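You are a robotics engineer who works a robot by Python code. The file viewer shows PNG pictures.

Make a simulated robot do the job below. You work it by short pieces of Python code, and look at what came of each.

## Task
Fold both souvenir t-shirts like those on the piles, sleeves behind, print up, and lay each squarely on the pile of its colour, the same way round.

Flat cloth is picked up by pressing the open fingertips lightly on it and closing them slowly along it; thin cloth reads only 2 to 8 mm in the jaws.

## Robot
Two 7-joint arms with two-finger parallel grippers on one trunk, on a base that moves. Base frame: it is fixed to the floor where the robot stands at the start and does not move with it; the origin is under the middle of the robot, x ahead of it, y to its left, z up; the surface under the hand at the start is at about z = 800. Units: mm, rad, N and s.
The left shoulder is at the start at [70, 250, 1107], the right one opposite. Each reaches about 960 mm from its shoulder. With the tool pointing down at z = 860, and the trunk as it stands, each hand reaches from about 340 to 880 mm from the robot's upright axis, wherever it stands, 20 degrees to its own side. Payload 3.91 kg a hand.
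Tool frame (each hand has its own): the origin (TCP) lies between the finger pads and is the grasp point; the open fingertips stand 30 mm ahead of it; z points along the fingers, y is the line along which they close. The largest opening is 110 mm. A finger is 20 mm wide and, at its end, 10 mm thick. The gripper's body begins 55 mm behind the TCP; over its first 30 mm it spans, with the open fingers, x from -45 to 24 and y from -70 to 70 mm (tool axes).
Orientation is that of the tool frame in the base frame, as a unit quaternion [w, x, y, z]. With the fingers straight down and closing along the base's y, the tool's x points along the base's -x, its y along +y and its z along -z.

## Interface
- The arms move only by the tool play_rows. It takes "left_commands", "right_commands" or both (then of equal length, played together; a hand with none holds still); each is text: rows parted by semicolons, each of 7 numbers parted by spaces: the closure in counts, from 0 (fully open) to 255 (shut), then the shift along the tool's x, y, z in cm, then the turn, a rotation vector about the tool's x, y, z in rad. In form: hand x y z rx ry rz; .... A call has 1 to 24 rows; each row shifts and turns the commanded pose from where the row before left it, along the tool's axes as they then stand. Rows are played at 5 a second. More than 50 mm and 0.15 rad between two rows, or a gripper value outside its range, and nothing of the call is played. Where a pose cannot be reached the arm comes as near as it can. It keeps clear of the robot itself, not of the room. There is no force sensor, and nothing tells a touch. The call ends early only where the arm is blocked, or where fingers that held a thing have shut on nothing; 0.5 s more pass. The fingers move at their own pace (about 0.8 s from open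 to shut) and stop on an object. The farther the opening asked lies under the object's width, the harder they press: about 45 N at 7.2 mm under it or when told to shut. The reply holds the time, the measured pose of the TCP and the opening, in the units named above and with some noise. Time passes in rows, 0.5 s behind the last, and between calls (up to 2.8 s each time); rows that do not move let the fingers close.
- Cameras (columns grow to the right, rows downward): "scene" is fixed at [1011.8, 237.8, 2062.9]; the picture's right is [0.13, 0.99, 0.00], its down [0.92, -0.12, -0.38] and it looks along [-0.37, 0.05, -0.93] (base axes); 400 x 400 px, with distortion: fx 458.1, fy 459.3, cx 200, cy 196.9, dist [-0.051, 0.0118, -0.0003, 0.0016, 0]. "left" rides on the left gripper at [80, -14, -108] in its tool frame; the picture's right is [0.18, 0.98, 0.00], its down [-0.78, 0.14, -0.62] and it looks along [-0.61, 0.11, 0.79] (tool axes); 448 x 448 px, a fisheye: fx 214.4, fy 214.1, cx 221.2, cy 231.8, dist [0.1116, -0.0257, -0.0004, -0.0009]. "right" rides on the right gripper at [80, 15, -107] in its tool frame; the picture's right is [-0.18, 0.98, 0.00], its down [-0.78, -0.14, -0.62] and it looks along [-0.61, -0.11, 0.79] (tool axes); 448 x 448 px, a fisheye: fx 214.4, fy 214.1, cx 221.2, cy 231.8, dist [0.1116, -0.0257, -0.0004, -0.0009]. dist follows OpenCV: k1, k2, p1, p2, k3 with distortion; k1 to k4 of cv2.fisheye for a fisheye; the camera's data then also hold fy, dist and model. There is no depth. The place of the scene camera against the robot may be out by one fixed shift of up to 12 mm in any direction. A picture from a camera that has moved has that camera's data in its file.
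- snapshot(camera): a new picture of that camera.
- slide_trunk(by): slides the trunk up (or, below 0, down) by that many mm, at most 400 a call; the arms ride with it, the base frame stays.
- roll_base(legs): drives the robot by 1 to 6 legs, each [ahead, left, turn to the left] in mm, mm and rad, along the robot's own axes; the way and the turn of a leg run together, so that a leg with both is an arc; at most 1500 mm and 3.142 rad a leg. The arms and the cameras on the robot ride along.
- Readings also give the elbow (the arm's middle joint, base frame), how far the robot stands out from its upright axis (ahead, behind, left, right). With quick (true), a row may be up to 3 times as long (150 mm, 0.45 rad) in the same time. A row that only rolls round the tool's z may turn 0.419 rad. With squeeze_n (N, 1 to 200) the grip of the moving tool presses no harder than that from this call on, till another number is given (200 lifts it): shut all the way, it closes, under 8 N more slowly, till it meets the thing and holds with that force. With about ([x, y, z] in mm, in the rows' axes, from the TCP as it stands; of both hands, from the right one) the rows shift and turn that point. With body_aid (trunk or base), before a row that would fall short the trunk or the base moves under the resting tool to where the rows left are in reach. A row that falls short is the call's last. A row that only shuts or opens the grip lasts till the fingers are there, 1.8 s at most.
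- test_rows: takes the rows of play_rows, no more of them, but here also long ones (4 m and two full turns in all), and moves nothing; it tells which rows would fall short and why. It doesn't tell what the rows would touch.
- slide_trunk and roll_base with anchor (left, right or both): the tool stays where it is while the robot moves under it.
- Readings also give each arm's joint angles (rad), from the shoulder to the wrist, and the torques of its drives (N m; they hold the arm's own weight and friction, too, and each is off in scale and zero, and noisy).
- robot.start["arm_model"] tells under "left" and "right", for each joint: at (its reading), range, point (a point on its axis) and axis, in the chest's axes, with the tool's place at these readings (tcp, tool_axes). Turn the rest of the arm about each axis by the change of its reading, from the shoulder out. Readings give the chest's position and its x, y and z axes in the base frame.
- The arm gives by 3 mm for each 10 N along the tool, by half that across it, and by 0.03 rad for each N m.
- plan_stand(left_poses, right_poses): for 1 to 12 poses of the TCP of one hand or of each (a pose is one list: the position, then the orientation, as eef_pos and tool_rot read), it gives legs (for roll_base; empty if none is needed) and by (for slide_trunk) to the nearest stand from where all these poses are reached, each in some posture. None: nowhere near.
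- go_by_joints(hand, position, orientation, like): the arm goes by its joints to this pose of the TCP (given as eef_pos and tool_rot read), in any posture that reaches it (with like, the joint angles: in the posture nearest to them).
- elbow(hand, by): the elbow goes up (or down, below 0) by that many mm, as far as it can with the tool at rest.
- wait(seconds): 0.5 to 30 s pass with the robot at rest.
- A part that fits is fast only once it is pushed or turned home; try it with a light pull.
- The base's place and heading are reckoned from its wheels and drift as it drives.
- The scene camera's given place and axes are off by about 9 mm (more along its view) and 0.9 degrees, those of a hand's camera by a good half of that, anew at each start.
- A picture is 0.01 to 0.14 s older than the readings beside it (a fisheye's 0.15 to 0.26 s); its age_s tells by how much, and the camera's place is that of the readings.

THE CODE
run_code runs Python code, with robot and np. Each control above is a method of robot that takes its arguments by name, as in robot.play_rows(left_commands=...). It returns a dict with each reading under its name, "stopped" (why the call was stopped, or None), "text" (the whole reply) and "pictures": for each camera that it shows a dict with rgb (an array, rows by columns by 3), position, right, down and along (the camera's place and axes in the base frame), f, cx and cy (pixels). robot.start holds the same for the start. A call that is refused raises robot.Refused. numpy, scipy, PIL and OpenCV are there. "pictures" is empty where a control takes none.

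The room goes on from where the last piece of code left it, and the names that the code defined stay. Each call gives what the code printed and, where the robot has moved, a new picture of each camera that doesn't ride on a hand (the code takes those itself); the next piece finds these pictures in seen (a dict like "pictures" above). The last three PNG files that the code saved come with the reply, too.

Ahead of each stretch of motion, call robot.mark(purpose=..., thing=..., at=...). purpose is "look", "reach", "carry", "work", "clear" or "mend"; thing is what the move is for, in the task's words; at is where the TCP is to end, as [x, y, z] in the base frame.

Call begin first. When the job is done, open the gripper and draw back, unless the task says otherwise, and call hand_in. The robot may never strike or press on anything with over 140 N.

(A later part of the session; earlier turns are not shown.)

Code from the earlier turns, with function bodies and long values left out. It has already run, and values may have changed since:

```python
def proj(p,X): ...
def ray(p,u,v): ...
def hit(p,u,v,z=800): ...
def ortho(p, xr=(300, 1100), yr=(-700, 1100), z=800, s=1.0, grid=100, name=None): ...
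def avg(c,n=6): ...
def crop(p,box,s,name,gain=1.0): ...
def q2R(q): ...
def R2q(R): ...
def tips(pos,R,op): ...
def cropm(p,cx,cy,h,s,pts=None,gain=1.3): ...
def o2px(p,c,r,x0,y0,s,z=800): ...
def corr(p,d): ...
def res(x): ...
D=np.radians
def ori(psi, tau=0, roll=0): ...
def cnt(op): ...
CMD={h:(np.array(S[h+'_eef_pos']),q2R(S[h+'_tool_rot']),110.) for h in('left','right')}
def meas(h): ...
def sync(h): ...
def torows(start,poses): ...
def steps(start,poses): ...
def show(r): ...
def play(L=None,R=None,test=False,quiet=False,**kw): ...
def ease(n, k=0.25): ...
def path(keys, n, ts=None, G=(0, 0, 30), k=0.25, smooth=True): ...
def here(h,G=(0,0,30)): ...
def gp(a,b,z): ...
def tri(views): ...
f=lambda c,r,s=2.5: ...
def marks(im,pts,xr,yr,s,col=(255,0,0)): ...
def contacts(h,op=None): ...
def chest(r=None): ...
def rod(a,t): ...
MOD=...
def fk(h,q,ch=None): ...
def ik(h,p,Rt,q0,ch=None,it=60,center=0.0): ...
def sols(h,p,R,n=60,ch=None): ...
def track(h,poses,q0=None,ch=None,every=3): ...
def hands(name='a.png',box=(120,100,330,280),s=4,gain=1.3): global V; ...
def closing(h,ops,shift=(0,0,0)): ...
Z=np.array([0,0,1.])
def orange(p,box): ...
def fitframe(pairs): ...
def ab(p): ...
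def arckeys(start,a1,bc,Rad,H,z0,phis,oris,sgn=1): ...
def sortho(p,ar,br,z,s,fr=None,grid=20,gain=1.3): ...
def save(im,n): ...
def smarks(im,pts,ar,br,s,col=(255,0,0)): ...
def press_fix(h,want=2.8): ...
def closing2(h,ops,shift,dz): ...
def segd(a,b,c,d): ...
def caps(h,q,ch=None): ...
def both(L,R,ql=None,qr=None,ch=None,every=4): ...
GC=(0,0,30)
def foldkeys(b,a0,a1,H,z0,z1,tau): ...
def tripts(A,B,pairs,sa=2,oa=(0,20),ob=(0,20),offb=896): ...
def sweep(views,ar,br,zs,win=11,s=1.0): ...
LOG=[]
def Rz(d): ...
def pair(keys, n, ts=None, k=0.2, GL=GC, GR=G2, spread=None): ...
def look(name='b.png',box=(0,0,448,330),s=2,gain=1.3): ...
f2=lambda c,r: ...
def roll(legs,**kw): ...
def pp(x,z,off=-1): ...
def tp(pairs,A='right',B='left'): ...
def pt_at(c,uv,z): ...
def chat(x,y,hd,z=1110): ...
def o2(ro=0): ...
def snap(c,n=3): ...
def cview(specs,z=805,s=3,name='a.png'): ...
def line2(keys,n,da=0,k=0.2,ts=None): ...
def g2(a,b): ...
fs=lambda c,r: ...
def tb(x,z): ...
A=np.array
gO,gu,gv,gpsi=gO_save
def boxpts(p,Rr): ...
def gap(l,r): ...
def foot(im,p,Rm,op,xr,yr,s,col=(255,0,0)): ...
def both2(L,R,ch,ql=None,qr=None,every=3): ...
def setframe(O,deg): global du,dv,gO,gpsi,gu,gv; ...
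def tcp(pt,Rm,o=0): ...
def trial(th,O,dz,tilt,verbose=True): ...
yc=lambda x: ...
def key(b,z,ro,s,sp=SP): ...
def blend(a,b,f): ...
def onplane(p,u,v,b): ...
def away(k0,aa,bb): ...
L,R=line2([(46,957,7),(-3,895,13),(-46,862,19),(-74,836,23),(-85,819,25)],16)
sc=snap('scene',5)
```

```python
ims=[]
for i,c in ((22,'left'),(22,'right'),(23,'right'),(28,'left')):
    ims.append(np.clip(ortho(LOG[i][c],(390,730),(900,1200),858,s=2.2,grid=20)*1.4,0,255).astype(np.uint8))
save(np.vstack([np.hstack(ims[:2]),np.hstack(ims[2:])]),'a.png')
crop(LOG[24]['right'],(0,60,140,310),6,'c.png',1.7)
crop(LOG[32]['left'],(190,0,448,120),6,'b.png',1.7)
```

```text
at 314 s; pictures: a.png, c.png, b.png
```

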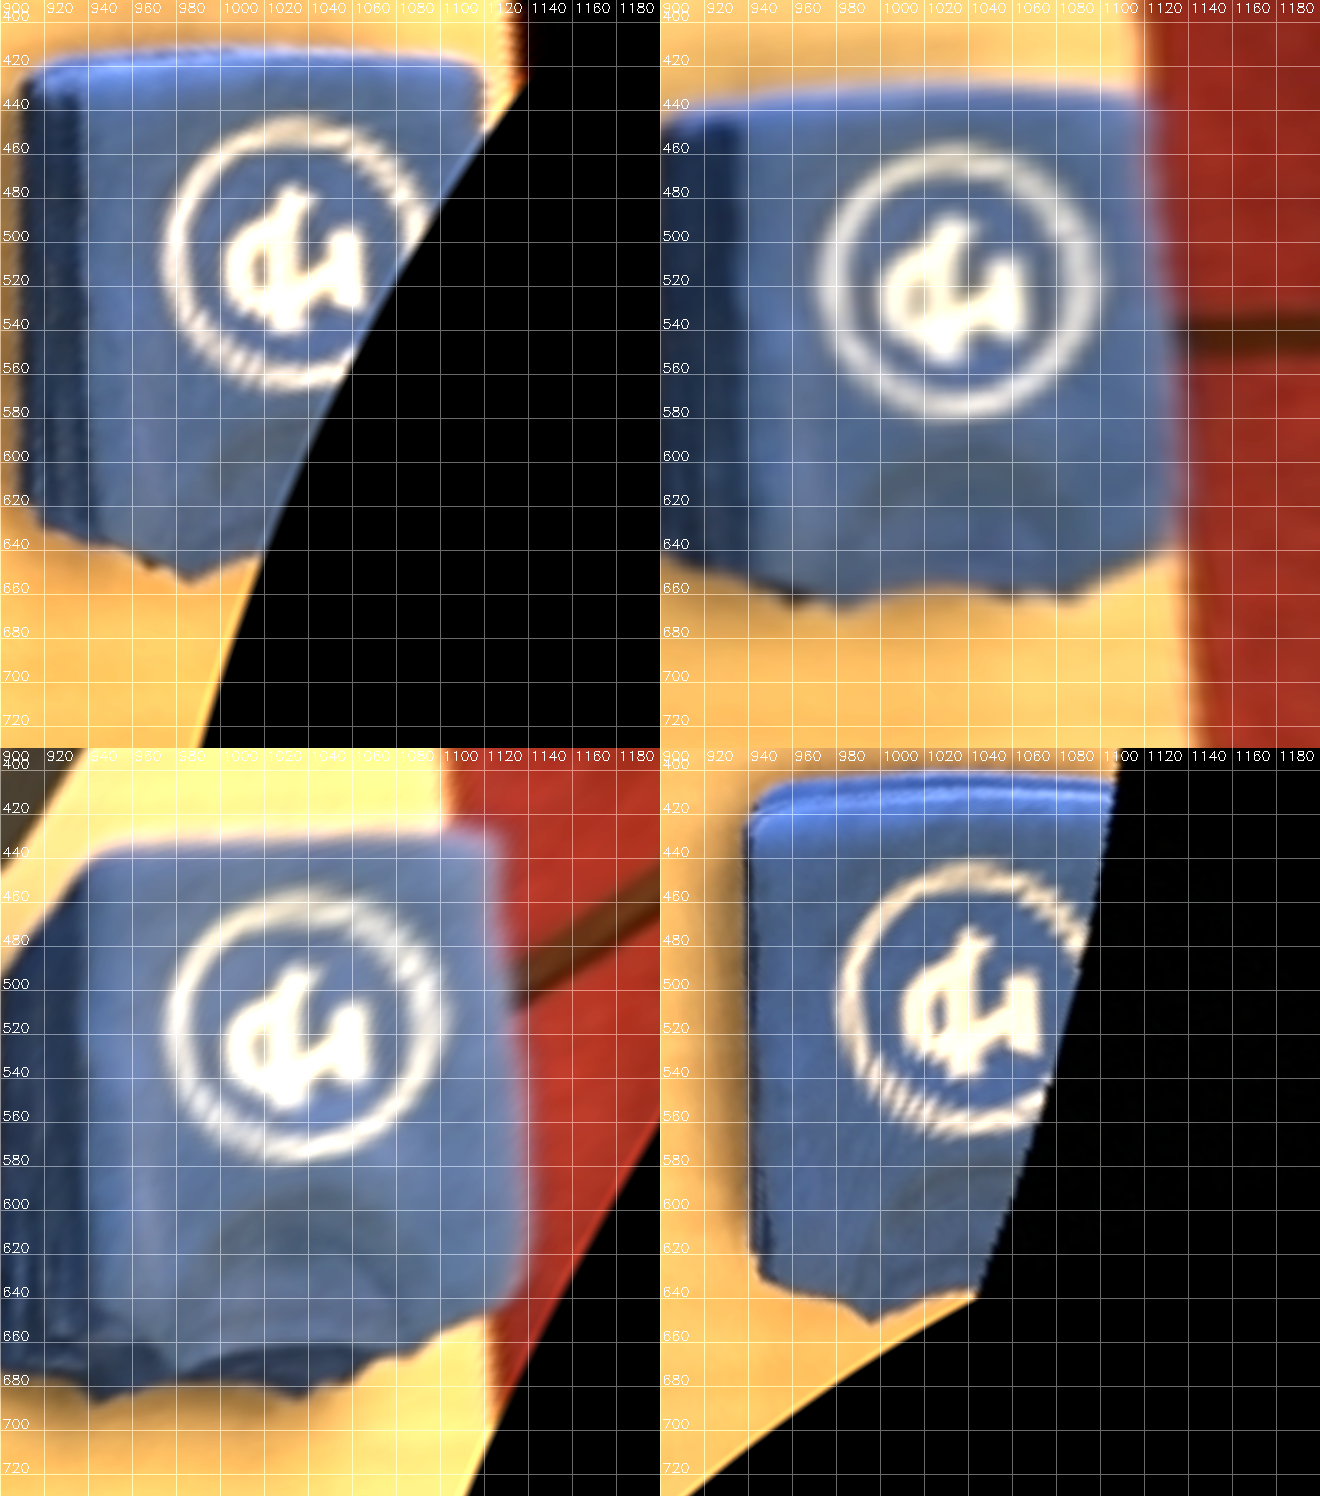

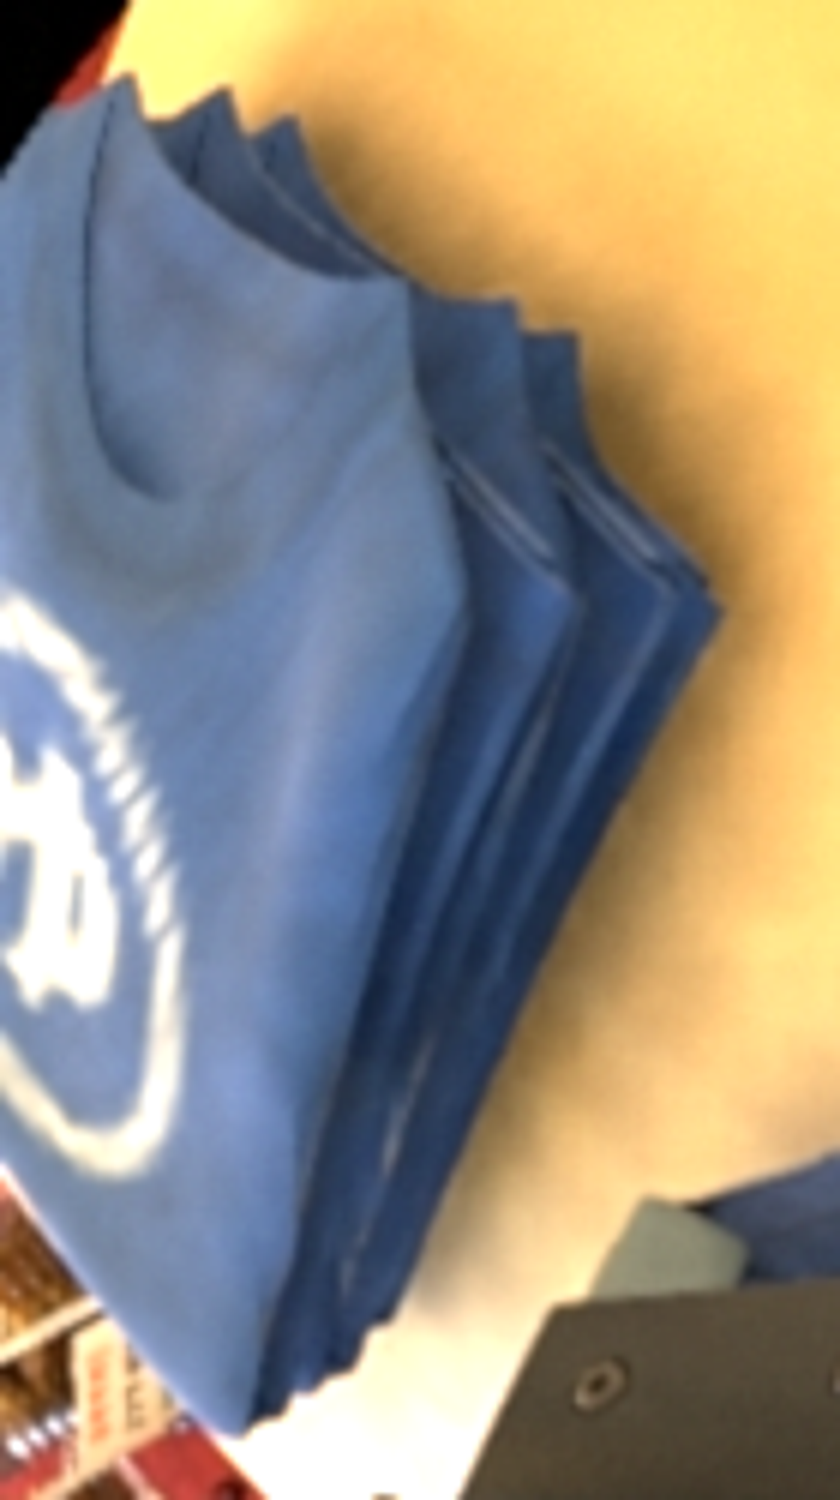

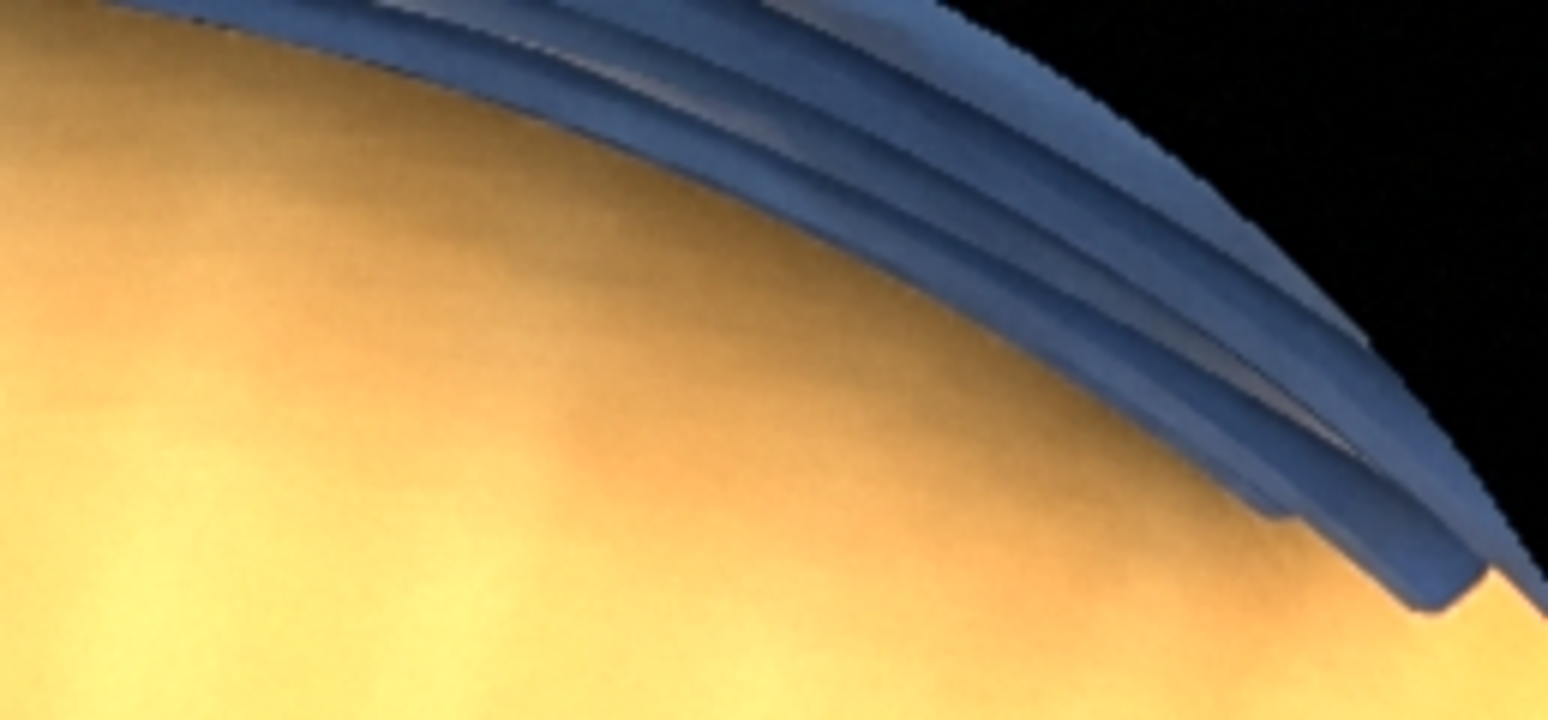

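```python
l0=here('left'); r0=here('right')
L1=[tcp(l0[0],l0[1],o) for o in(12,24,24)]; R1=[tcp(r0[0],r0[1],o) for o in(12,24,24)]
oLm=ori(gpsi,10); oRm=ori(gpsi-180,10); AM=245; OP=58
L2=path([(l0[0],l0[1],24),(gp(463,-97,852),o2(22),26),(gp(400,-92,895),ori(gpsi-62,3,8),42),(gp(290,-62,890),ori(gpsi-14,8),56),(gp(AM,-49,868),oLm,OP)],18,ts=[0,0.17,0.45,0.78,1])
R2=path([(r0[0],r0[1],24),(gp(22,-97,854),o2(22),26),(gp(70,-20,897),ori(gpsi-118,3,8),42),(gp(190,56,892),ori(gpsi-166,8),56),(gp(AM,52,868),oRm,OP)],18,ts=[0,0.17,0.45,0.78,1])
print([round(gap(l,r_)) for l,r_ in zip(L2,R2)])
ch=(A([37.2,565.1,1256]),Rz(4.1))
q=both2(L1+L2,R1+R2,ch,every=4)
both2([tcp(gp(AM,-49,805),oLm)],[tcp(gp(AM,52,805),oRm)],ch,*q)
play(L1+L2,R1+R2,test=True)
```

```text
[372, 372, 372, 372, 352, 313, 268, 226, 188, 151, 120, 84, 66, 58, 50, 45, 43, 42]
0 [ 1.38  0.85 -2.06  2.04  0.64 -1.03  0.  ] [ 1.14  0.86 -1.74  2.04 -2.52  1.18 -0.13] [0.0, 0.0] 279 ('wrist', 'cam') [ 334. 1126. 1198.] [ 390.   46. 1137.]
4 [ 1.2   0.92 -1.8   2.06  0.66 -1.13 -0.15] [ 1.11  0.88 -1.69  2.07 -2.5   1.22 -0.16] [0.0, 0.0] 280 ('wrist', 'cam') [ 303. 1139. 1160.] [ 384.   42. 1133.]
8 [ 1.19  0.88 -1.6   2.08  0.92 -1.34 -0.06] [ 1.22  0.79 -1.61  1.99 -2.19  1.4  -0.07] [0.0, 0.0] 244 ('wrist', 'cam') [ 315. 1129. 1156.] [ 418.   69. 1153.]
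12 [ 1.2   0.66 -1.52  1.94  1.1  -1.48  0.51] [ 1.35  0.46 -1.61  1.49 -1.82  1.51  0.28] [0.0, 0.0] 147 ('wrist', 'body') [ 376. 1067. 1140.] [ 491.  187. 1174.]
16 [ 1.19  0.44 -1.51  1.77  1.09 -1.48  1.15] [ 1.36  0.15 -1.63  1.03 -1.6   1.51  0.7 ] [0.0, 0.0] 53 ('wrist', 'body') [ 419.  995. 1124.] [ 513.  306. 1174.]
20 [ 1.2   0.35 -1.57  1.69  1.05 -1.45  1.36] [ 1.35  0.06 -1.67  0.92 -1.55  1.47  0.86] [0.0, 0.0] 41 ('wrist', 'fore') [ 434.  961. 1121.] [ 511.  343. 1166.]
0 [ 1.12  0.33 -1.61  1.6   0.97 -1.36  1.35] [ 1.26  0.01 -1.69  0.79 -1.58  1.39  0.8 ] [0.0, 0.0] 37 ('wrist', 'fore') [ 424.  952. 1091.] [ 500.  363. 1133.]
{'left': array([25.797,  0.172]), 'right': array([34.236,  0.178])} 21
every row is in reach
at 318 s; pictures: scene
```

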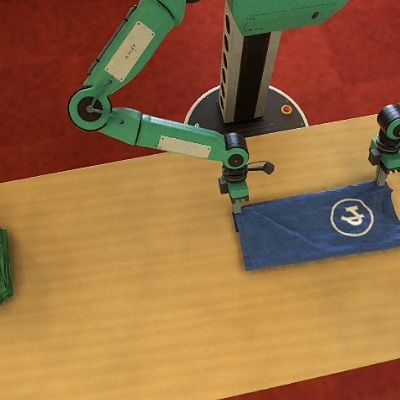

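```python
L2=path([(l0[0],l0[1],24),(gp(463,-97,852),o2(22),26),(gp(400,-92,895),ori(gpsi-62,3,8),42),(gp(290,-62,890),ori(gpsi-14,8),56),(gp(AM,-49,868),oLm,OP)],22,ts=[0,0.15,0.43,0.8,1])
R2=path([(r0[0],r0[1],24),(gp(22,-97,854),o2(22),26),(gp(70,-20,897),ori(gpsi-118,3,8),42),(gp(190,56,892),ori(gpsi-166,8),56),(gp(AM,52,868),oRm,OP)],22,ts=[0,0.15,0.43,0.8,1])
print(steps(L1[-1],L2),steps(R1[-1],R2))
assert max(steps(L1[-1],L2)[1],steps(R1[-1],R2)[1])<=0.15
robot.mark(purpose="clear",thing="blue t-shirt (left fold)",at=list(map(float,gp(463,-109,879))))
r=play(L1,R1,quiet=True)
robot.mark(purpose="reach",thing="blue t-shirt (cross-fold line, over the flaps)",at=list(map(float,gp(AM,-54,835))))
r=play(L2,R2)
look(box=(0,0,448,330))
sc=snap('scene',6)
save(sortho(sc,(-40,520),(-200,160),808,2,gain=1.5),'c.png')
a=sortho(V['right'],(-20,520),(-130,140),812,2.5,gain=1.4)
b=sortho(V['left'],(-20,520),(-130,140),812,2.5,gain=1.3)
save(np.vstack([b,a]),'a.png')
```

```text
[18.675  0.126] [26.835  0.13 ]
t 329.1 stopped None
left [591.  615.9 899.1] err [-0.466 -0.298  1.556] rot [-0.004 -0.004  0.002] open 58.5 
   q [1.407, 0.326, -1.81, 1.696, 1.187, -1.276, 1.468] tq [18.42, -0.93, 8.59, 0.92, -0.2, 0.03, 0.04] elb [452.9, 956.1, 1189.9]
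right [702.5 624.6 899.3] err [-0.114  0.63   1.756] rot [ 0.004 -0.004  0.   ] open 58.5 
   q [1.25, 0.072, -1.436, 0.951, -1.768, 1.576, 0.867] tq [23.71, -3.14, 6.97, 3.49, -0.36, 0.35, 0.25] elb [498.0, 339.0, 1133.0]
at 329 s; pictures: scene, b.png, c.png, a.png
```

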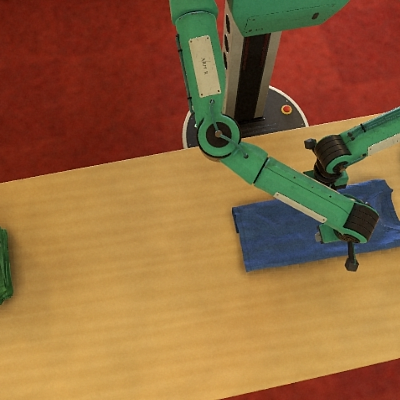

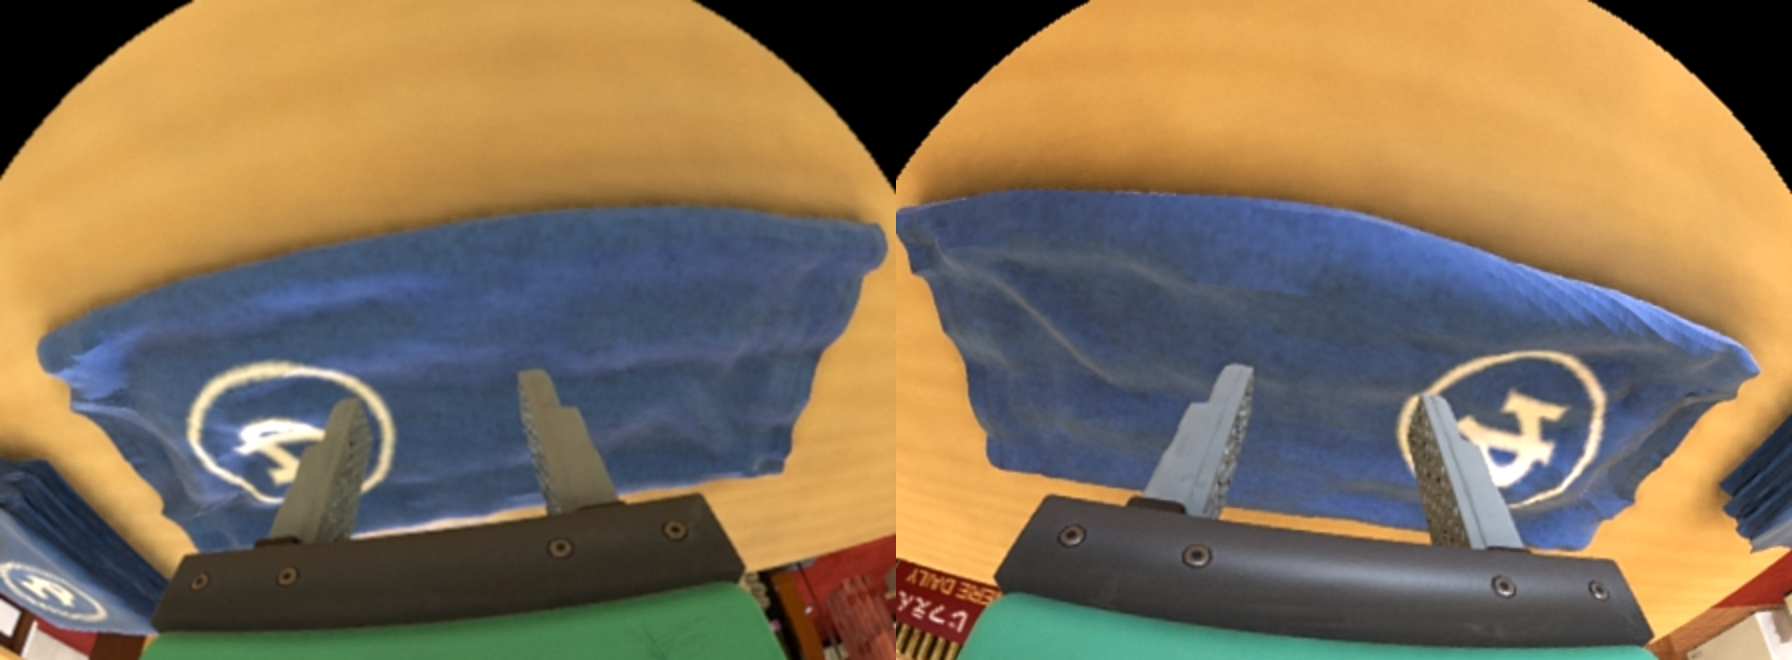

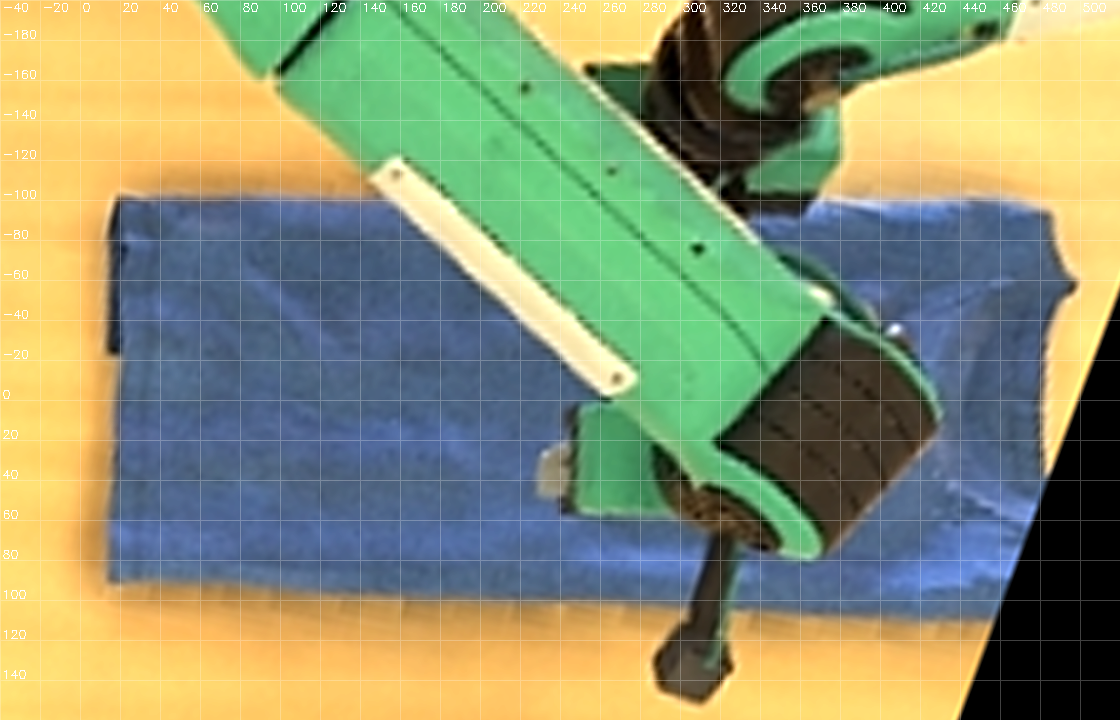

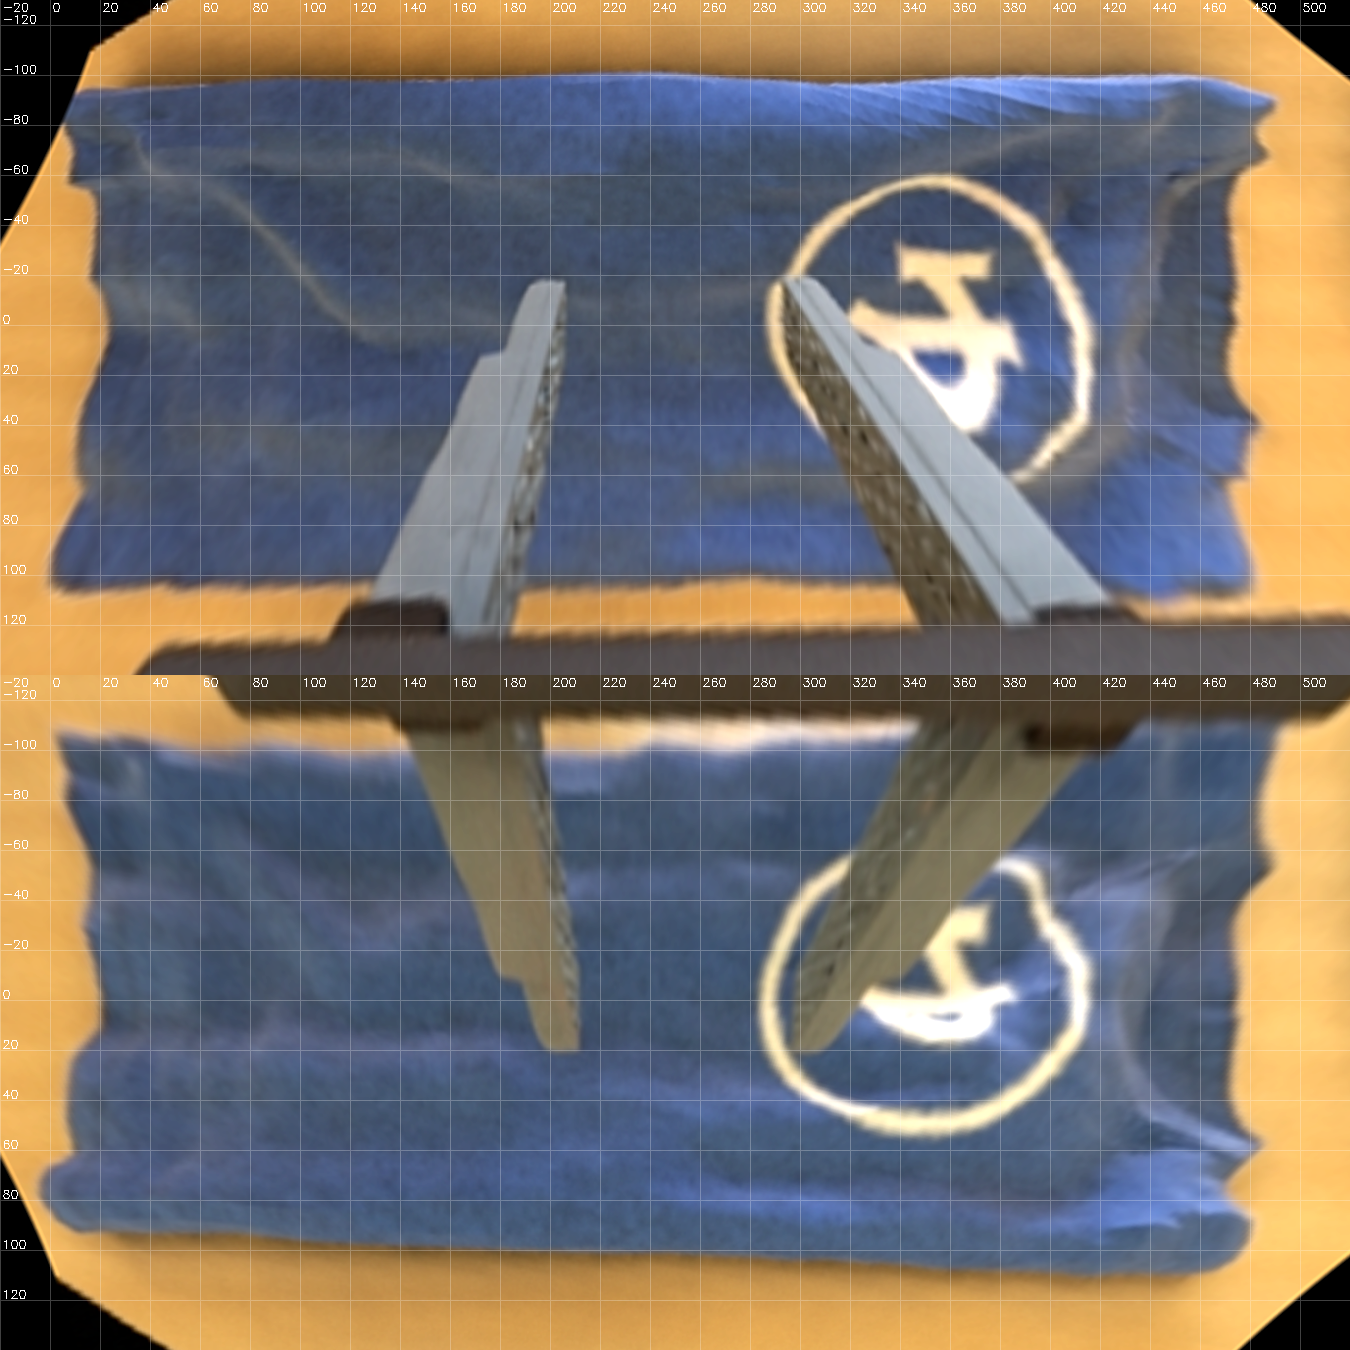

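```python
pl=gp(AM+1,-47,803.5); pr=gp(AM-0.5,50,806.5)
L=path([here('left'),(pl+Z*20,oLm,OP),(pl,oLm,OP)],6,ts=[0,0.6,1])
R=path([here('right'),(pr+Z*20,oRm,OP),(pr,oRm,OP)],6,ts=[0,0.6,1])
r=play(L,R)
dz=[press_fix(h,3.2) for h in('left','right')]; print(dz)
look(box=(0,0,448,330))
```

```text
t 331.0 stopped None
left [593.3 616.4 835.7] err [-0.092 -0.935  2.656] rot [-0.006 -0.002 -0.   ] open 57.4 
   q [1.319, 0.297, -1.859, 1.599, 1.115, -1.194, 1.452] tq [17.72, -1.27, 7.3, 1.3, -0.03, -0.02, 0.05] elb [448.7, 944.0, 1155.1]
right [701.  624.8 839. ] err [0.347 1.468 2.956] rot [ 0.002 -0.002  0.   ] open 57.4 
   q [1.182, 0.026, -1.47, 0.833, -1.798, 1.491, 0.805] tq [21.47, -3.15, 5.19, 3.47, -0.51, 0.13, 0.32] elb [487.8, 356.0, 1107.2]
[np.float64(-0.5442325903662324), np.float64(-0.24423259036627787)]
at 331 s; pictures: scene, b.png
```

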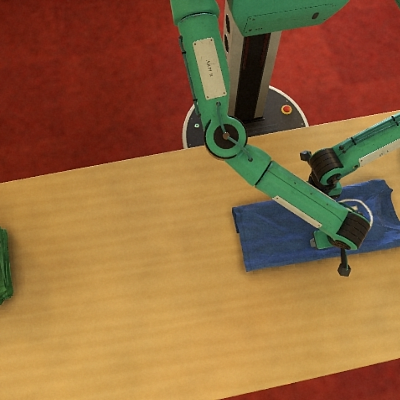

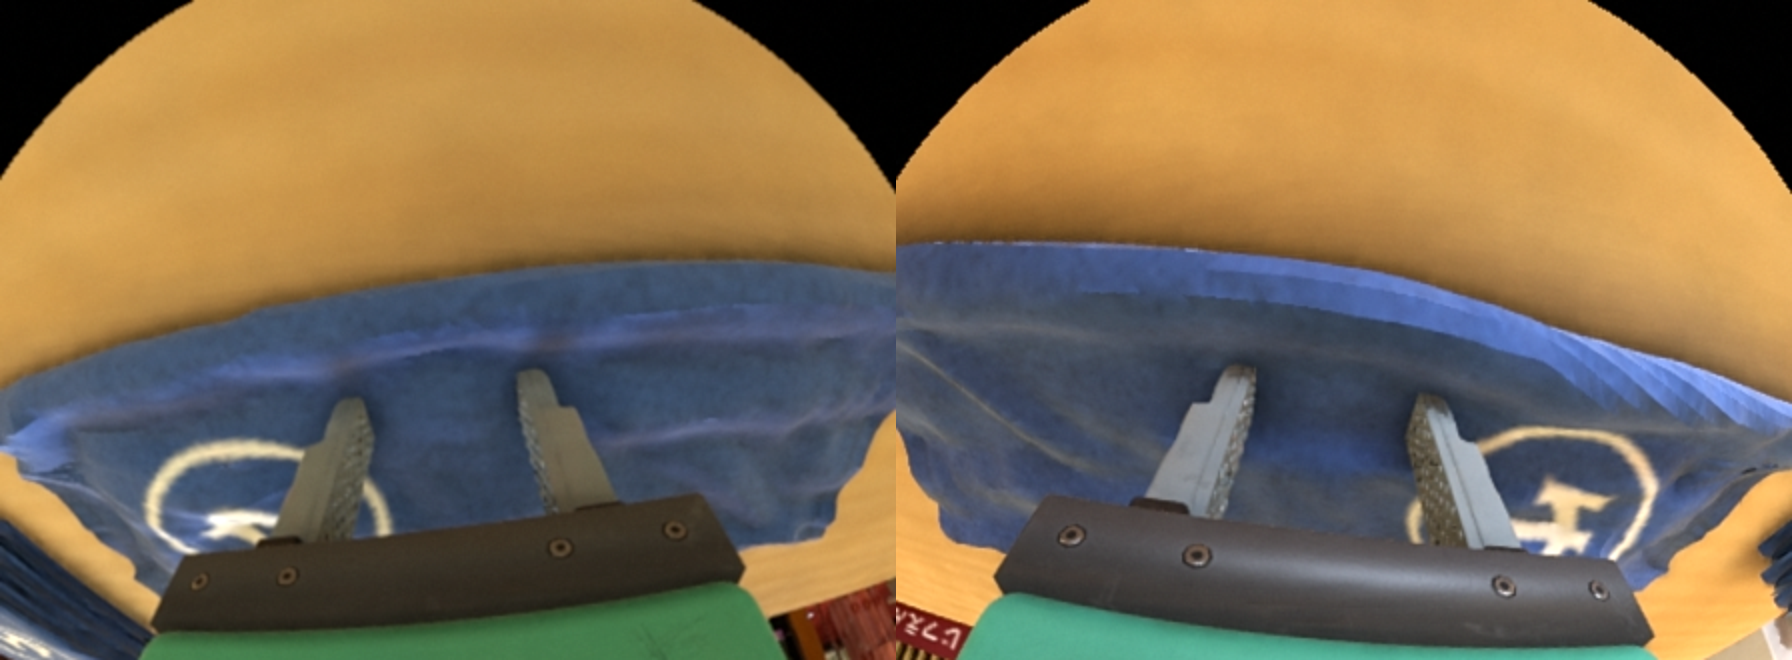

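```python
ops=[52,46,40,33,26,19,12,5,0,0]
r=play(closing2('left',ops,(0,0,0),dz[0]),closing2('right',ops,(0,0,0),dz[1]))
look(box=(0,0,448,330))
```

```text
t 339.6 stopped None
left [592.7 616.  835.6] err [-0.692 -1.335  3.1  ] rot [-0.    -0.004  0.004] open 7.6 
   q [1.319, 0.295, -1.861, 1.599, 1.112, -1.199, 1.459] tq [16.75, -0.61, 6.49, 1.5, 0.07, -0.04, 0.05] elb [448.7, 944.0, 1155.1]
right [701.6 624.6 839.8] err [0.947 1.268 4.   ] rot [ 0. -0.  0.] open 6.5 
   q [1.183, 0.024, -1.468, 0.829, -1.796, 1.494, 0.803] tq [20.8, -3.12, 4.82, 3.31, -0.62, -0.03, 0.31] elb [488.1, 356.9, 1108.0]
at 340 s; pictures: scene, b.png
```

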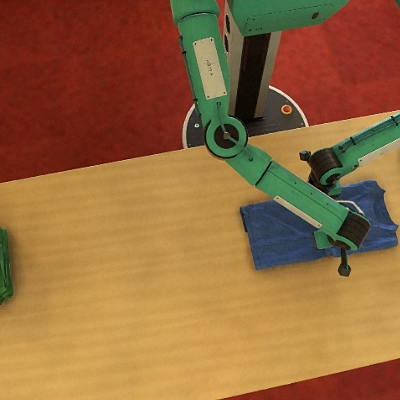

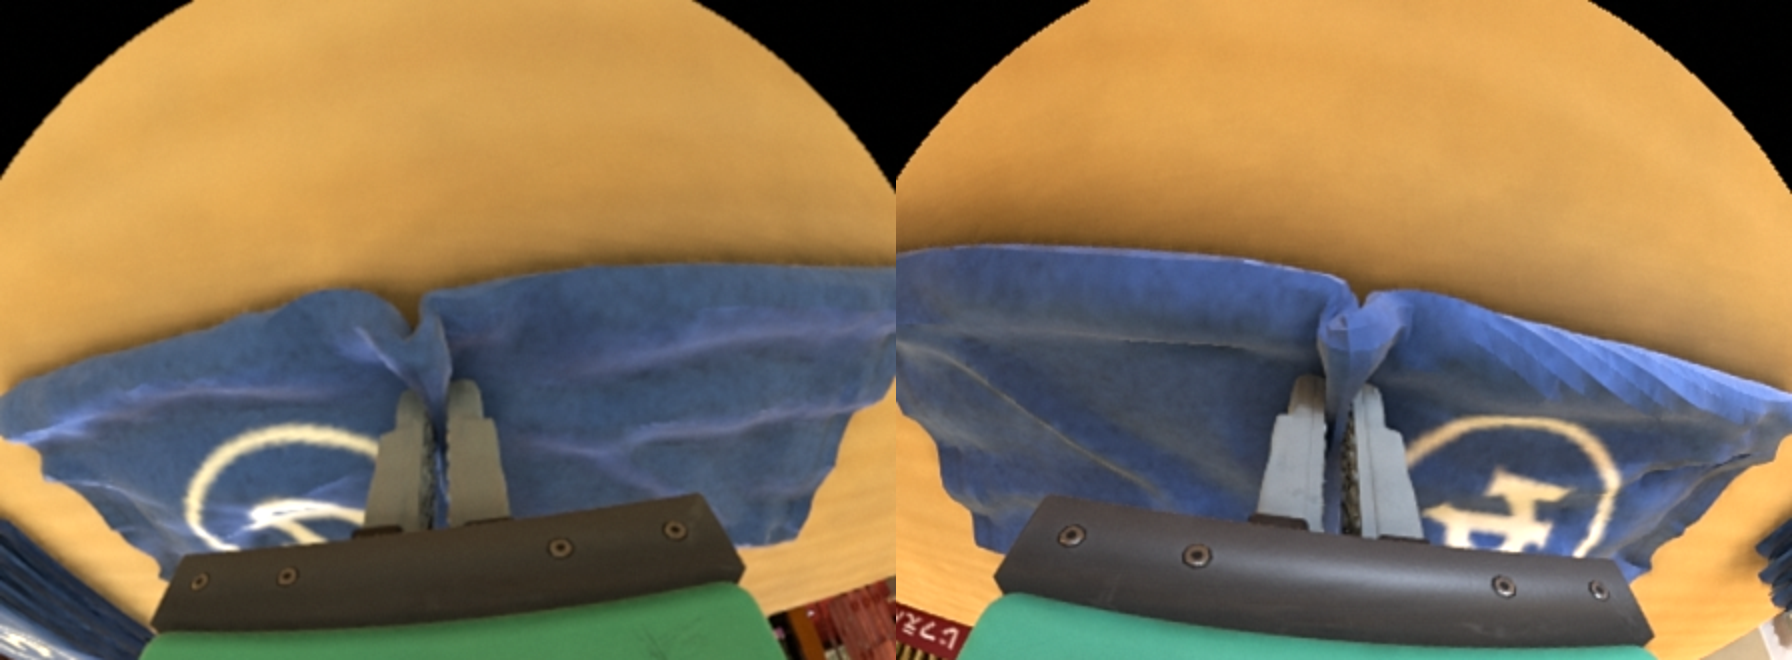

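```python
CMD0={h:CMD[h] for h in CMD}
c0=(here('left')[0]+here('right')[0])/2; print(c0,here('left')[0]-here('right')[0])
def plan_lift(turn,end):
    return pair([(c0+Z*70,0),(c0+A([0,0,190]),0),(c0+A([0,0,262]),0.08*turn),((c0+end)/2*[1,1,0]+Z*1100,0.5*turn),(end,turn)],30,GR=GC,ts=[0,0.14,0.33,0.5,0.75,1])
def plan_lay(P,phi,zt):
    # P: middle of the pile's near edge; phi: pile axis
    e=A([np.cos(D(phi)),np.sin(D(phi)),0]); P=np.r_[P,0]
    return [(P+e*s+Z*(zt+h),0,ro) for s,h,ro in ((268,232,0),(232,200,-6),(165,150,-16),(100,98,-28),(50,55,-38),(18,24,-45))]
for (bx,by,hd),dz in (((-50,1030,4),150),((-30,1080,4),150),((-20,1130,-8),150),((-60,1060,0),100)):
    print('base',bx,by,hd,dz)
    for h in CMD: CMD[h]=CMD0[h]
    L,R=plan_lift(-91,A([660,610,1105.]))
    CMD['left']=L[-1]; CMD['right']=R[-1]
    ks=plan_lay(A([425,1030]),3,858)
    Lm,Rm=pair([(ks[0][0]+Z*15,0)],2,GR=GC); CMD['left']=Lm[-1]; CMD['right']=Rm[-1]
    L3,R3=pair(ks,12,GR=GC)
    q0=(A([1.7,0.4,-1.7,1.5,1.6,-1.4,-0.2]),A([1.6,0.3,-1.5,1.4,-1.6,1.6,2.6]))
    both2(L3,R3,(A([bx+5,by+3,1106+dz]),Rz(hd)),*q0,every=4)
for h in CMD: CMD[h]=CMD0[h]
L,R=plan_lift(-91,A([660,610,1105.]))
print(steps(CMD['left'],L)); both2(L,R,(A([37.2,565.1,1256]),Rz(4.1)),every=5)
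```

```text
[647.023 620.334 804.606] [-96.868  -5.27   -3.3  ]
base -50 1030 4 150
0 [ 1.65  0.16 -1.59  0.95  1.76 -1.49 -0.81] [ 1.6   0.33 -1.47  1.08 -1.48  1.56  2.34] [0.0, 0.0] 47 ('wrist', 'body') [ 396. 1358. 1289.] [ 430.  703. 1269.]
4 [ 1.56  0.41 -1.65  1.64  1.37 -1.22 -0.34] [ 1.52  0.58 -1.6   1.73 -1.79  1.27  2.74] [0.0, 0.0] 47 ('wrist', 'body') [ 368. 1452. 1252.] [ 398.  609. 1240.]
8 [ 1.35  0.48 -1.77  2.07  0.62 -1.28  0.16] [ 0.96  0.66 -1.34  2.16 -2.6   1.43  2.93] [0.0, 0.0] 47 ('wrist', 'body') [ 345. 1478. 1175.] [ 327.  576. 1073.]
11 [ 1.12  0.48 -1.83  2.16  0.17 -1.43  0.26] [ 0.87  0.7  -1.45  2.24 -2.85  1.4   2.99] [0.0, 37.8] 51 ('wrist', 'body') [ 318. 1474. 1095.] [ 302.  563. 1052.]
base -30 1080 4 150
0 [ 1.65  0.11 -1.58  0.99  1.76 -1.48 -0.71] [ 1.59  0.47 -1.47  1.23 -1.47  1.56  2.36] [0.0, 0.0] 47 ('wrist', 'body') [ 420. 1385. 1290.] [ 435.  699. 1267.]
4 [ 1.57  0.32 -1.67  1.64  1.35 -1.23 -0.23] [ 1.51  0.71 -1.58  1.84 -1.8   1.27  2.72] [0.0, 0.0] 47 ('wrist', 'body') [ 402. 1467. 1257.] [ 391.  612. 1237.]
8 [ 1.38  0.34 -1.82  2.05  0.63 -1.34  0.28] [ 0.95  0.81 -1.35  2.26 -2.6   1.37  2.93] [0.0, 0.0] 47 ('wrist', 'body') [ 391. 1476. 1183.] [ 316.  576. 1091.]
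11 [ 1.17  0.31 -1.9   2.12  0.21 -1.52  0.38] [ 0.84  0.85 -1.45  2.34 -2.85  1.33  2.99] [0.0, 42.0] 51 ('wrist', 'body') [ 371. 1464. 1103.] [ 289.  564. 1072.]
base -20 1130 -8 150
0 [ 1.67  0.36 -1.61  1.24  1.74 -1.45 -0.5 ] [ 1.6   0.24 -1.47  1.04 -1.46  1.58  2.19] [0.0, 0.0] 47 ('wrist', 'body') [ 478. 1435. 1295.] [ 395.  746. 1270.]
4 [ 1.59  0.48 -1.69  1.79  1.3  -1.26 -0.03] [ 1.53  0.53 -1.6   1.72 -1.74  1.24  2.56] [0.0, 0.0] 47 ('wrist', 'body') [ 468. 1485. 1262.] [ 340.  640. 1240.]
8 [ 1.4   0.42 -1.85  2.13  0.62 -1.45  0.46] [ 1.08  0.72 -1.46  2.17 -2.51  1.25  2.82] [0.0, 0.0] 47 ('wrist', 'body') [ 469. 1461. 1189.] [ 257.  590. 1109.]
11 [ 1.21  0.33 -1.96  2.17  0.25 -1.67  0.58] [ 0.73  0.81 -1.33  2.27 -2.85  1.22  2.76] [0.0, 40.8] 69 ('wrist', 'body') [ 455. 1429. 1115.] [ 173.  573. 1043.]
base -60 1060 0 100
0 [ 1.71  0.18 -1.57  0.92  1.79 -1.55 -0.77] [ 1.67  0.23 -1.46  0.92 -1.44  1.63  2.23] [0.0, 0.0] 47 ('wrist', 'body') [ 404. 1364. 1265.] [ 403.  740. 1248.]
4 [ 1.64  0.43 -1.64  1.64  1.44 -1.28 -0.3 ] [ 1.62  0.53 -1.6   1.66 -1.67  1.29  2.63] [0.0, 0.0] 47 ('wrist', 'body') [ 382. 1461. 1234.] [ 366.  625. 1225.]
8 [ 1.48  0.48 -1.77  2.1   0.75 -1.32  0.23] [ 1.2   0.68 -1.44  2.16 -2.42  1.37  2.94] [0.0, 0.0] 47 ('wrist', 'body') [ 373. 1479. 1173.] [ 315.  576. 1091.]
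11 [ 1.29  0.44 -1.86  2.21  0.32 -1.51  0.37] [ 0.95  0.71 -1.47  2.3  -2.85  1.4   2.99] [0.0, 7.7] 48 ('wrist', 'body') [ 366. 1465. 1102.] [ 272.  567. 1024.]
[26.292  0.124]
0 [ 1.29  0.31 -1.82  1.6   1.1  -1.22  1.43] [ 1.19  0.02 -1.5   0.82 -1.76  1.48  0.8 ] [0.0, 0.0] 33 ('wrist', 'fore') [ 448.  946. 1146.] [ 492.  357. 1110.]
5 [ 1.31  0.35 -1.68  1.69  1.13 -1.38  1.41] [ 1.33  0.07 -1.59  0.95 -1.6   1.52  0.88] [0.0, 0.0] 40 ('wrist', 'fore') [ 446.  962. 1159.] [ 510.  337. 1163.]
10 [ 1.51  0.37 -1.61  1.78  1.34 -1.5   1.42] [ 1.55  0.11 -1.64  1.05 -1.41  1.6   0.94] [0.0, 0.0] 43 ('wrist', 'fore') [ 455.  970. 1236.] [ 522.  323. 1247.]
15 [ 1.67  0.41 -1.61  1.8   1.5  -1.48  1.2 ] [ 1.69  0.15 -1.7   1.09 -1.25  1.61  1.12] [0.0, 0.0] 47 ('wrist', 'body') [ 448.  984. 1296.] [ 519.  307. 1304.]
20 [ 1.7   0.48 -1.59  1.75  1.61 -1.44  0.53] [ 1.77  0.28 -1.74  1.25 -1.18  1.5   1.69] [0.0, 0.0] 47 ('wrist', 'body') [ 434. 1008. 1305.] [ 510.  256. 1330.]
25 [ 1.67  0.48 -1.55  1.61  1.7  -1.46 -0.2 ] [ 1.82  0.39 -1.79  1.45 -1.2   1.37  2.34] [0.0, 0.0] 47 ('wrist', 'body') [ 436. 1008. 1296.] [ 496.  210. 1347.]
29 [ 1.66  0.45 -1.55  1.52  1.74 -1.49 -0.51] [ 1.86  0.42 -1.83  1.53 -1.21  1.3   2.63] [0.0, 0.0] 47 ('wrist', 'body') [ 441.  997. 1293.] [ 489.  199. 1360.]
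at 340 s; pictures: none, as the robot has not moved
```

```python
import itertools,time
def lay_rows(rolls):
    for h in CMD: CMD[h]=CMD0[h]
    L,R=plan_lift(-91,A([660,610,1105.]))
    CMD['left']=L[-1]; CMD['right']=R[-1]
    ks=plan_lay(A([425,1030]),3,858); ks=[(k[0],0,ro) for k,ro in zip(ks,rolls)]
    Lm,Rm=pair([(ks[0][0]+Z*15,0)],2,GR=GC); CMD['left']=Lm[-1]; CMD['right']=Rm[-1]
    out=pair(ks,9,GR=GC)
    for h in CMD: CMD[h]=CMD0[h]
    return out
def score(rows,ch):
    worst=9; err=0
    for h,T,q in (('right',rows[1],A([1.6,0.3,-1.5,1.4,-1.6,1.6,2.4])),('left',rows[0],A([1.7,0.4,-1.7,1.5,1.6,-1.4,-0.4]))):
        rg=MOD[h]['rg']
        for t in T[1::2]+T[-1:]:
            q,e,er,_=ik(h,t[0],t[1],q,ch,it=20,center=0.05); err=max(err,e+200*er)
            m=np.minimum(q-rg[:,0],rg[:,1]-q); m[3]=min(m[3],q[3]-0.3); worst=min(worst,m.min())
        if err>3: break
    return worst,err
t0=time.time(); res=[]
rows=lay_rows((-10,-14,-21,-30,-37,-42))
for dz,bx,by,hd in itertools.product((150,50),(-140,-100,-60),(980,1040,1100),(4,-4)):
    w,e=score(rows,(A([bx+5,by+3,1106+dz]),Rz(hd))); res.append((round(w,2),round(e,1),dz,bx,by,hd))
print(time.time()-t0)
for x in sorted(res,reverse=True)[:20]: print(x)
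```

```text
1.2559239864349365
(np.float64(0.13), np.float64(0.0), 50, -140, 1100, -4)
(np.float64(0.11), np.float64(0.0), 150, -140, 1100, -4)
(np.float64(0.08), np.float64(0.0), 50, -60, 1040, -4)
(np.float64(0.08), np.float64(0.0), 50, -100, 1100, -4)
(np.float64(0.08), np.float64(0.0), 50, -140, 1100, 4)
(np.float64(0.07), np.float64(0.0), 150, -140, 1040, -4)
(np.float64(0.07), np.float64(0.0), 50, -60, 1100, 4)
(np.float64(0.07), np.float64(0.0), 50, -60, 1100, -4)
(np.float64(0.07), np.float64(0.0), 50, -100, 1040, 4)
(np.float64(0.07), np.float64(0.0), 50, -100, 1040, -4)
(np.float64(0.07), np.float64(0.0), 50, -100, 980, -4)
(np.float64(0.07), np.float64(0.0), 50, -140, 980, 4)
(np.float64(0.07), np.float64(0.0), 50, -140, 980, -4)
(np.float64(0.06), np.float64(0.0), 150, -140, 1100, 4)
(np.float64(0.06), np.float64(0.0), 50, -140, 1040, 4)
(np.float64(0.06), np.float64(0.0), 50, -140, 1040, -4)
(np.float64(0.05), np.float64(0.0), 50, -60, 980, 4)
(np.float64(0.05), np.float64(0.0), 50, -100, 1100, 4)
(np.float64(0.04), np.float64(0.0), 150, -100, 1100, -4)
(np.float64(0.04), np.float64(0.0), 150, -140, 980, -4)
at 340 s; pictures: none, as the robot has not moved
```

```python
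res=[]
for dz,bx,by,hd in itertools.product((150,),(-160,-120,-80,-40),(1040,1100,1160,1220,1280),(-4,-10,-16,-24)):
    w,e=score(rows,(A([bx+5,by+3,1106+dz]),Rz(hd))); res.append((round(float(w),2),round(float(e),1),dz,bx,by,hd))
for x in sorted(res,reverse=True)[:22]: print(x)
q0=(A([1.7,0.4,-1.7,1.5,1.6,-1.4,-0.2]),A([1.6,0.3,-1.5,1.4,-1.6,1.6,2.4]))
both2(*rows,(A([-115,1163,1256]),Rz(-10)),*q0,every=2)
```

```text
(0.33, 0.0, 150, -120, 1280, -10)
(0.32, 0.0, 150, -40, 1280, -24)
(0.31, 0.0, 150, -80, 1280, -16)
(0.3, 0.0, 150, -80, 1280, -24)
(0.28, 0.0, 150, -80, 1220, -24)
(0.28, 0.0, 150, -120, 1220, -16)
(0.26, 0.0, 150, -80, 1280, -10)
(0.26, 0.0, 150, -120, 1280, -16)
(0.25, 0.0, 150, -40, 1280, -16)
(0.23, 0.0, 150, -120, 1220, -10)
(0.22, 0.0, 150, -40, 1220, -24)
(0.21, 0.0, 150, -80, 1220, -16)
(0.2, 0.0, 150, -80, 1160, -24)
(0.2, 0.0, 150, -120, 1160, -16)
(0.19, 0.0, 150, -80, 1280, -4)
(0.19, 0.0, 150, -120, 1220, -4)
(0.19, 0.0, 150, -160, 1160, -4)
(0.18, 0.0, 150, -40, 1280, -10)
(0.17, 0.0, 150, -80, 1220, -10)
(0.16, 0.0, 150, -120, 1160, -10)
(0.15, 0.0, 150, -40, 1220, -16)
(0.15, 0.0, 150, -120, 1100, -16)
0 [ 1.65  0.19 -1.6   0.83  1.66 -1.4  -0.72] [ 1.62 -0.1  -1.43  0.3  -1.53  1.51  1.73] [0.0, 0.0] 47 ('wrist', 'body') [ 392. 1383. 1291.] [ 306.  893. 1281.]
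2 [ 1.6   0.36 -1.66  1.32  1.42 -1.23 -0.37] [ 1.53  0.3  -1.52  1.14 -1.65  1.26  2.15] [0.0, 0.0] 47 ('wrist', 'body') [ 390. 1450. 1268.] [ 272.  739. 1241.]
4 [ 1.53  0.43 -1.73  1.66  1.08 -1.19 -0.01] [ 1.44  0.5  -1.58  1.58 -1.91  1.09  2.43] [0.0, 0.0] 47 ('wrist', 'body') [ 385. 1476. 1241.] [ 228.  669. 1209.]
6 [ 1.4   0.42 -1.8   1.88  0.68 -1.3   0.3 ] [ 1.21  0.64 -1.53  1.87 -2.36  1.04  2.65] [0.0, 0.0] 47 ('wrist', 'body') [ 381. 1473. 1192.] [ 174.  628. 1140.]
8 [ 1.26  0.38 -1.85  1.95  0.39 -1.44  0.43] [ 0.88  0.7  -1.34  2.   -2.7   1.06  2.64] [0.0, 0.0] 47 ('wrist', 'body') [ 370. 1460. 1137.] [ 109.  621. 1056.]
at 340 s; pictures: none, as the robot has not moved
```

```python
for h in CMD: CMD[h]=CMD0[h]
L,R=pair([(c0+Z*78,0)],6,GR=GC)
robot.mark(purpose="work",thing="blue t-shirt (lift at the middle so that it folds in half, print outside)",at=list(map(float,here('left')[0]+Z*330)))
r=play(L,R)
look(box=(0,0,448,330))
crop(snap('scene',5),(220,130,400,300),6,'a.png',1.5)
```

```text
t 341.4 stopped None
left [593.  616.6 911.7] err [-0.392 -0.735  1.2  ] rot [-0.001 -0.002  0.006] open 7.2 
   q [1.422, 0.33, -1.796, 1.702, 1.206, -1.297, 1.463] tq [18.46, -1.05, 8.61, 1.22, -0.2, -0.02, 0.06] elb [453.0, 957.1, 1196.0]
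right [701.1 623.8 916.5] err [0.447 0.468 2.7  ] rot [ 0.002 -0.     0.   ] open 6.1 
   q [1.271, 0.084, -1.433, 0.979, -1.749, 1.6, 0.887] tq [23.45, -2.54, 6.83, 3.1, -0.6, 0.2, 0.34] elb [501.0, 334.9, 1140.9]
at 342 s; pictures: scene, b.png, a.png
```

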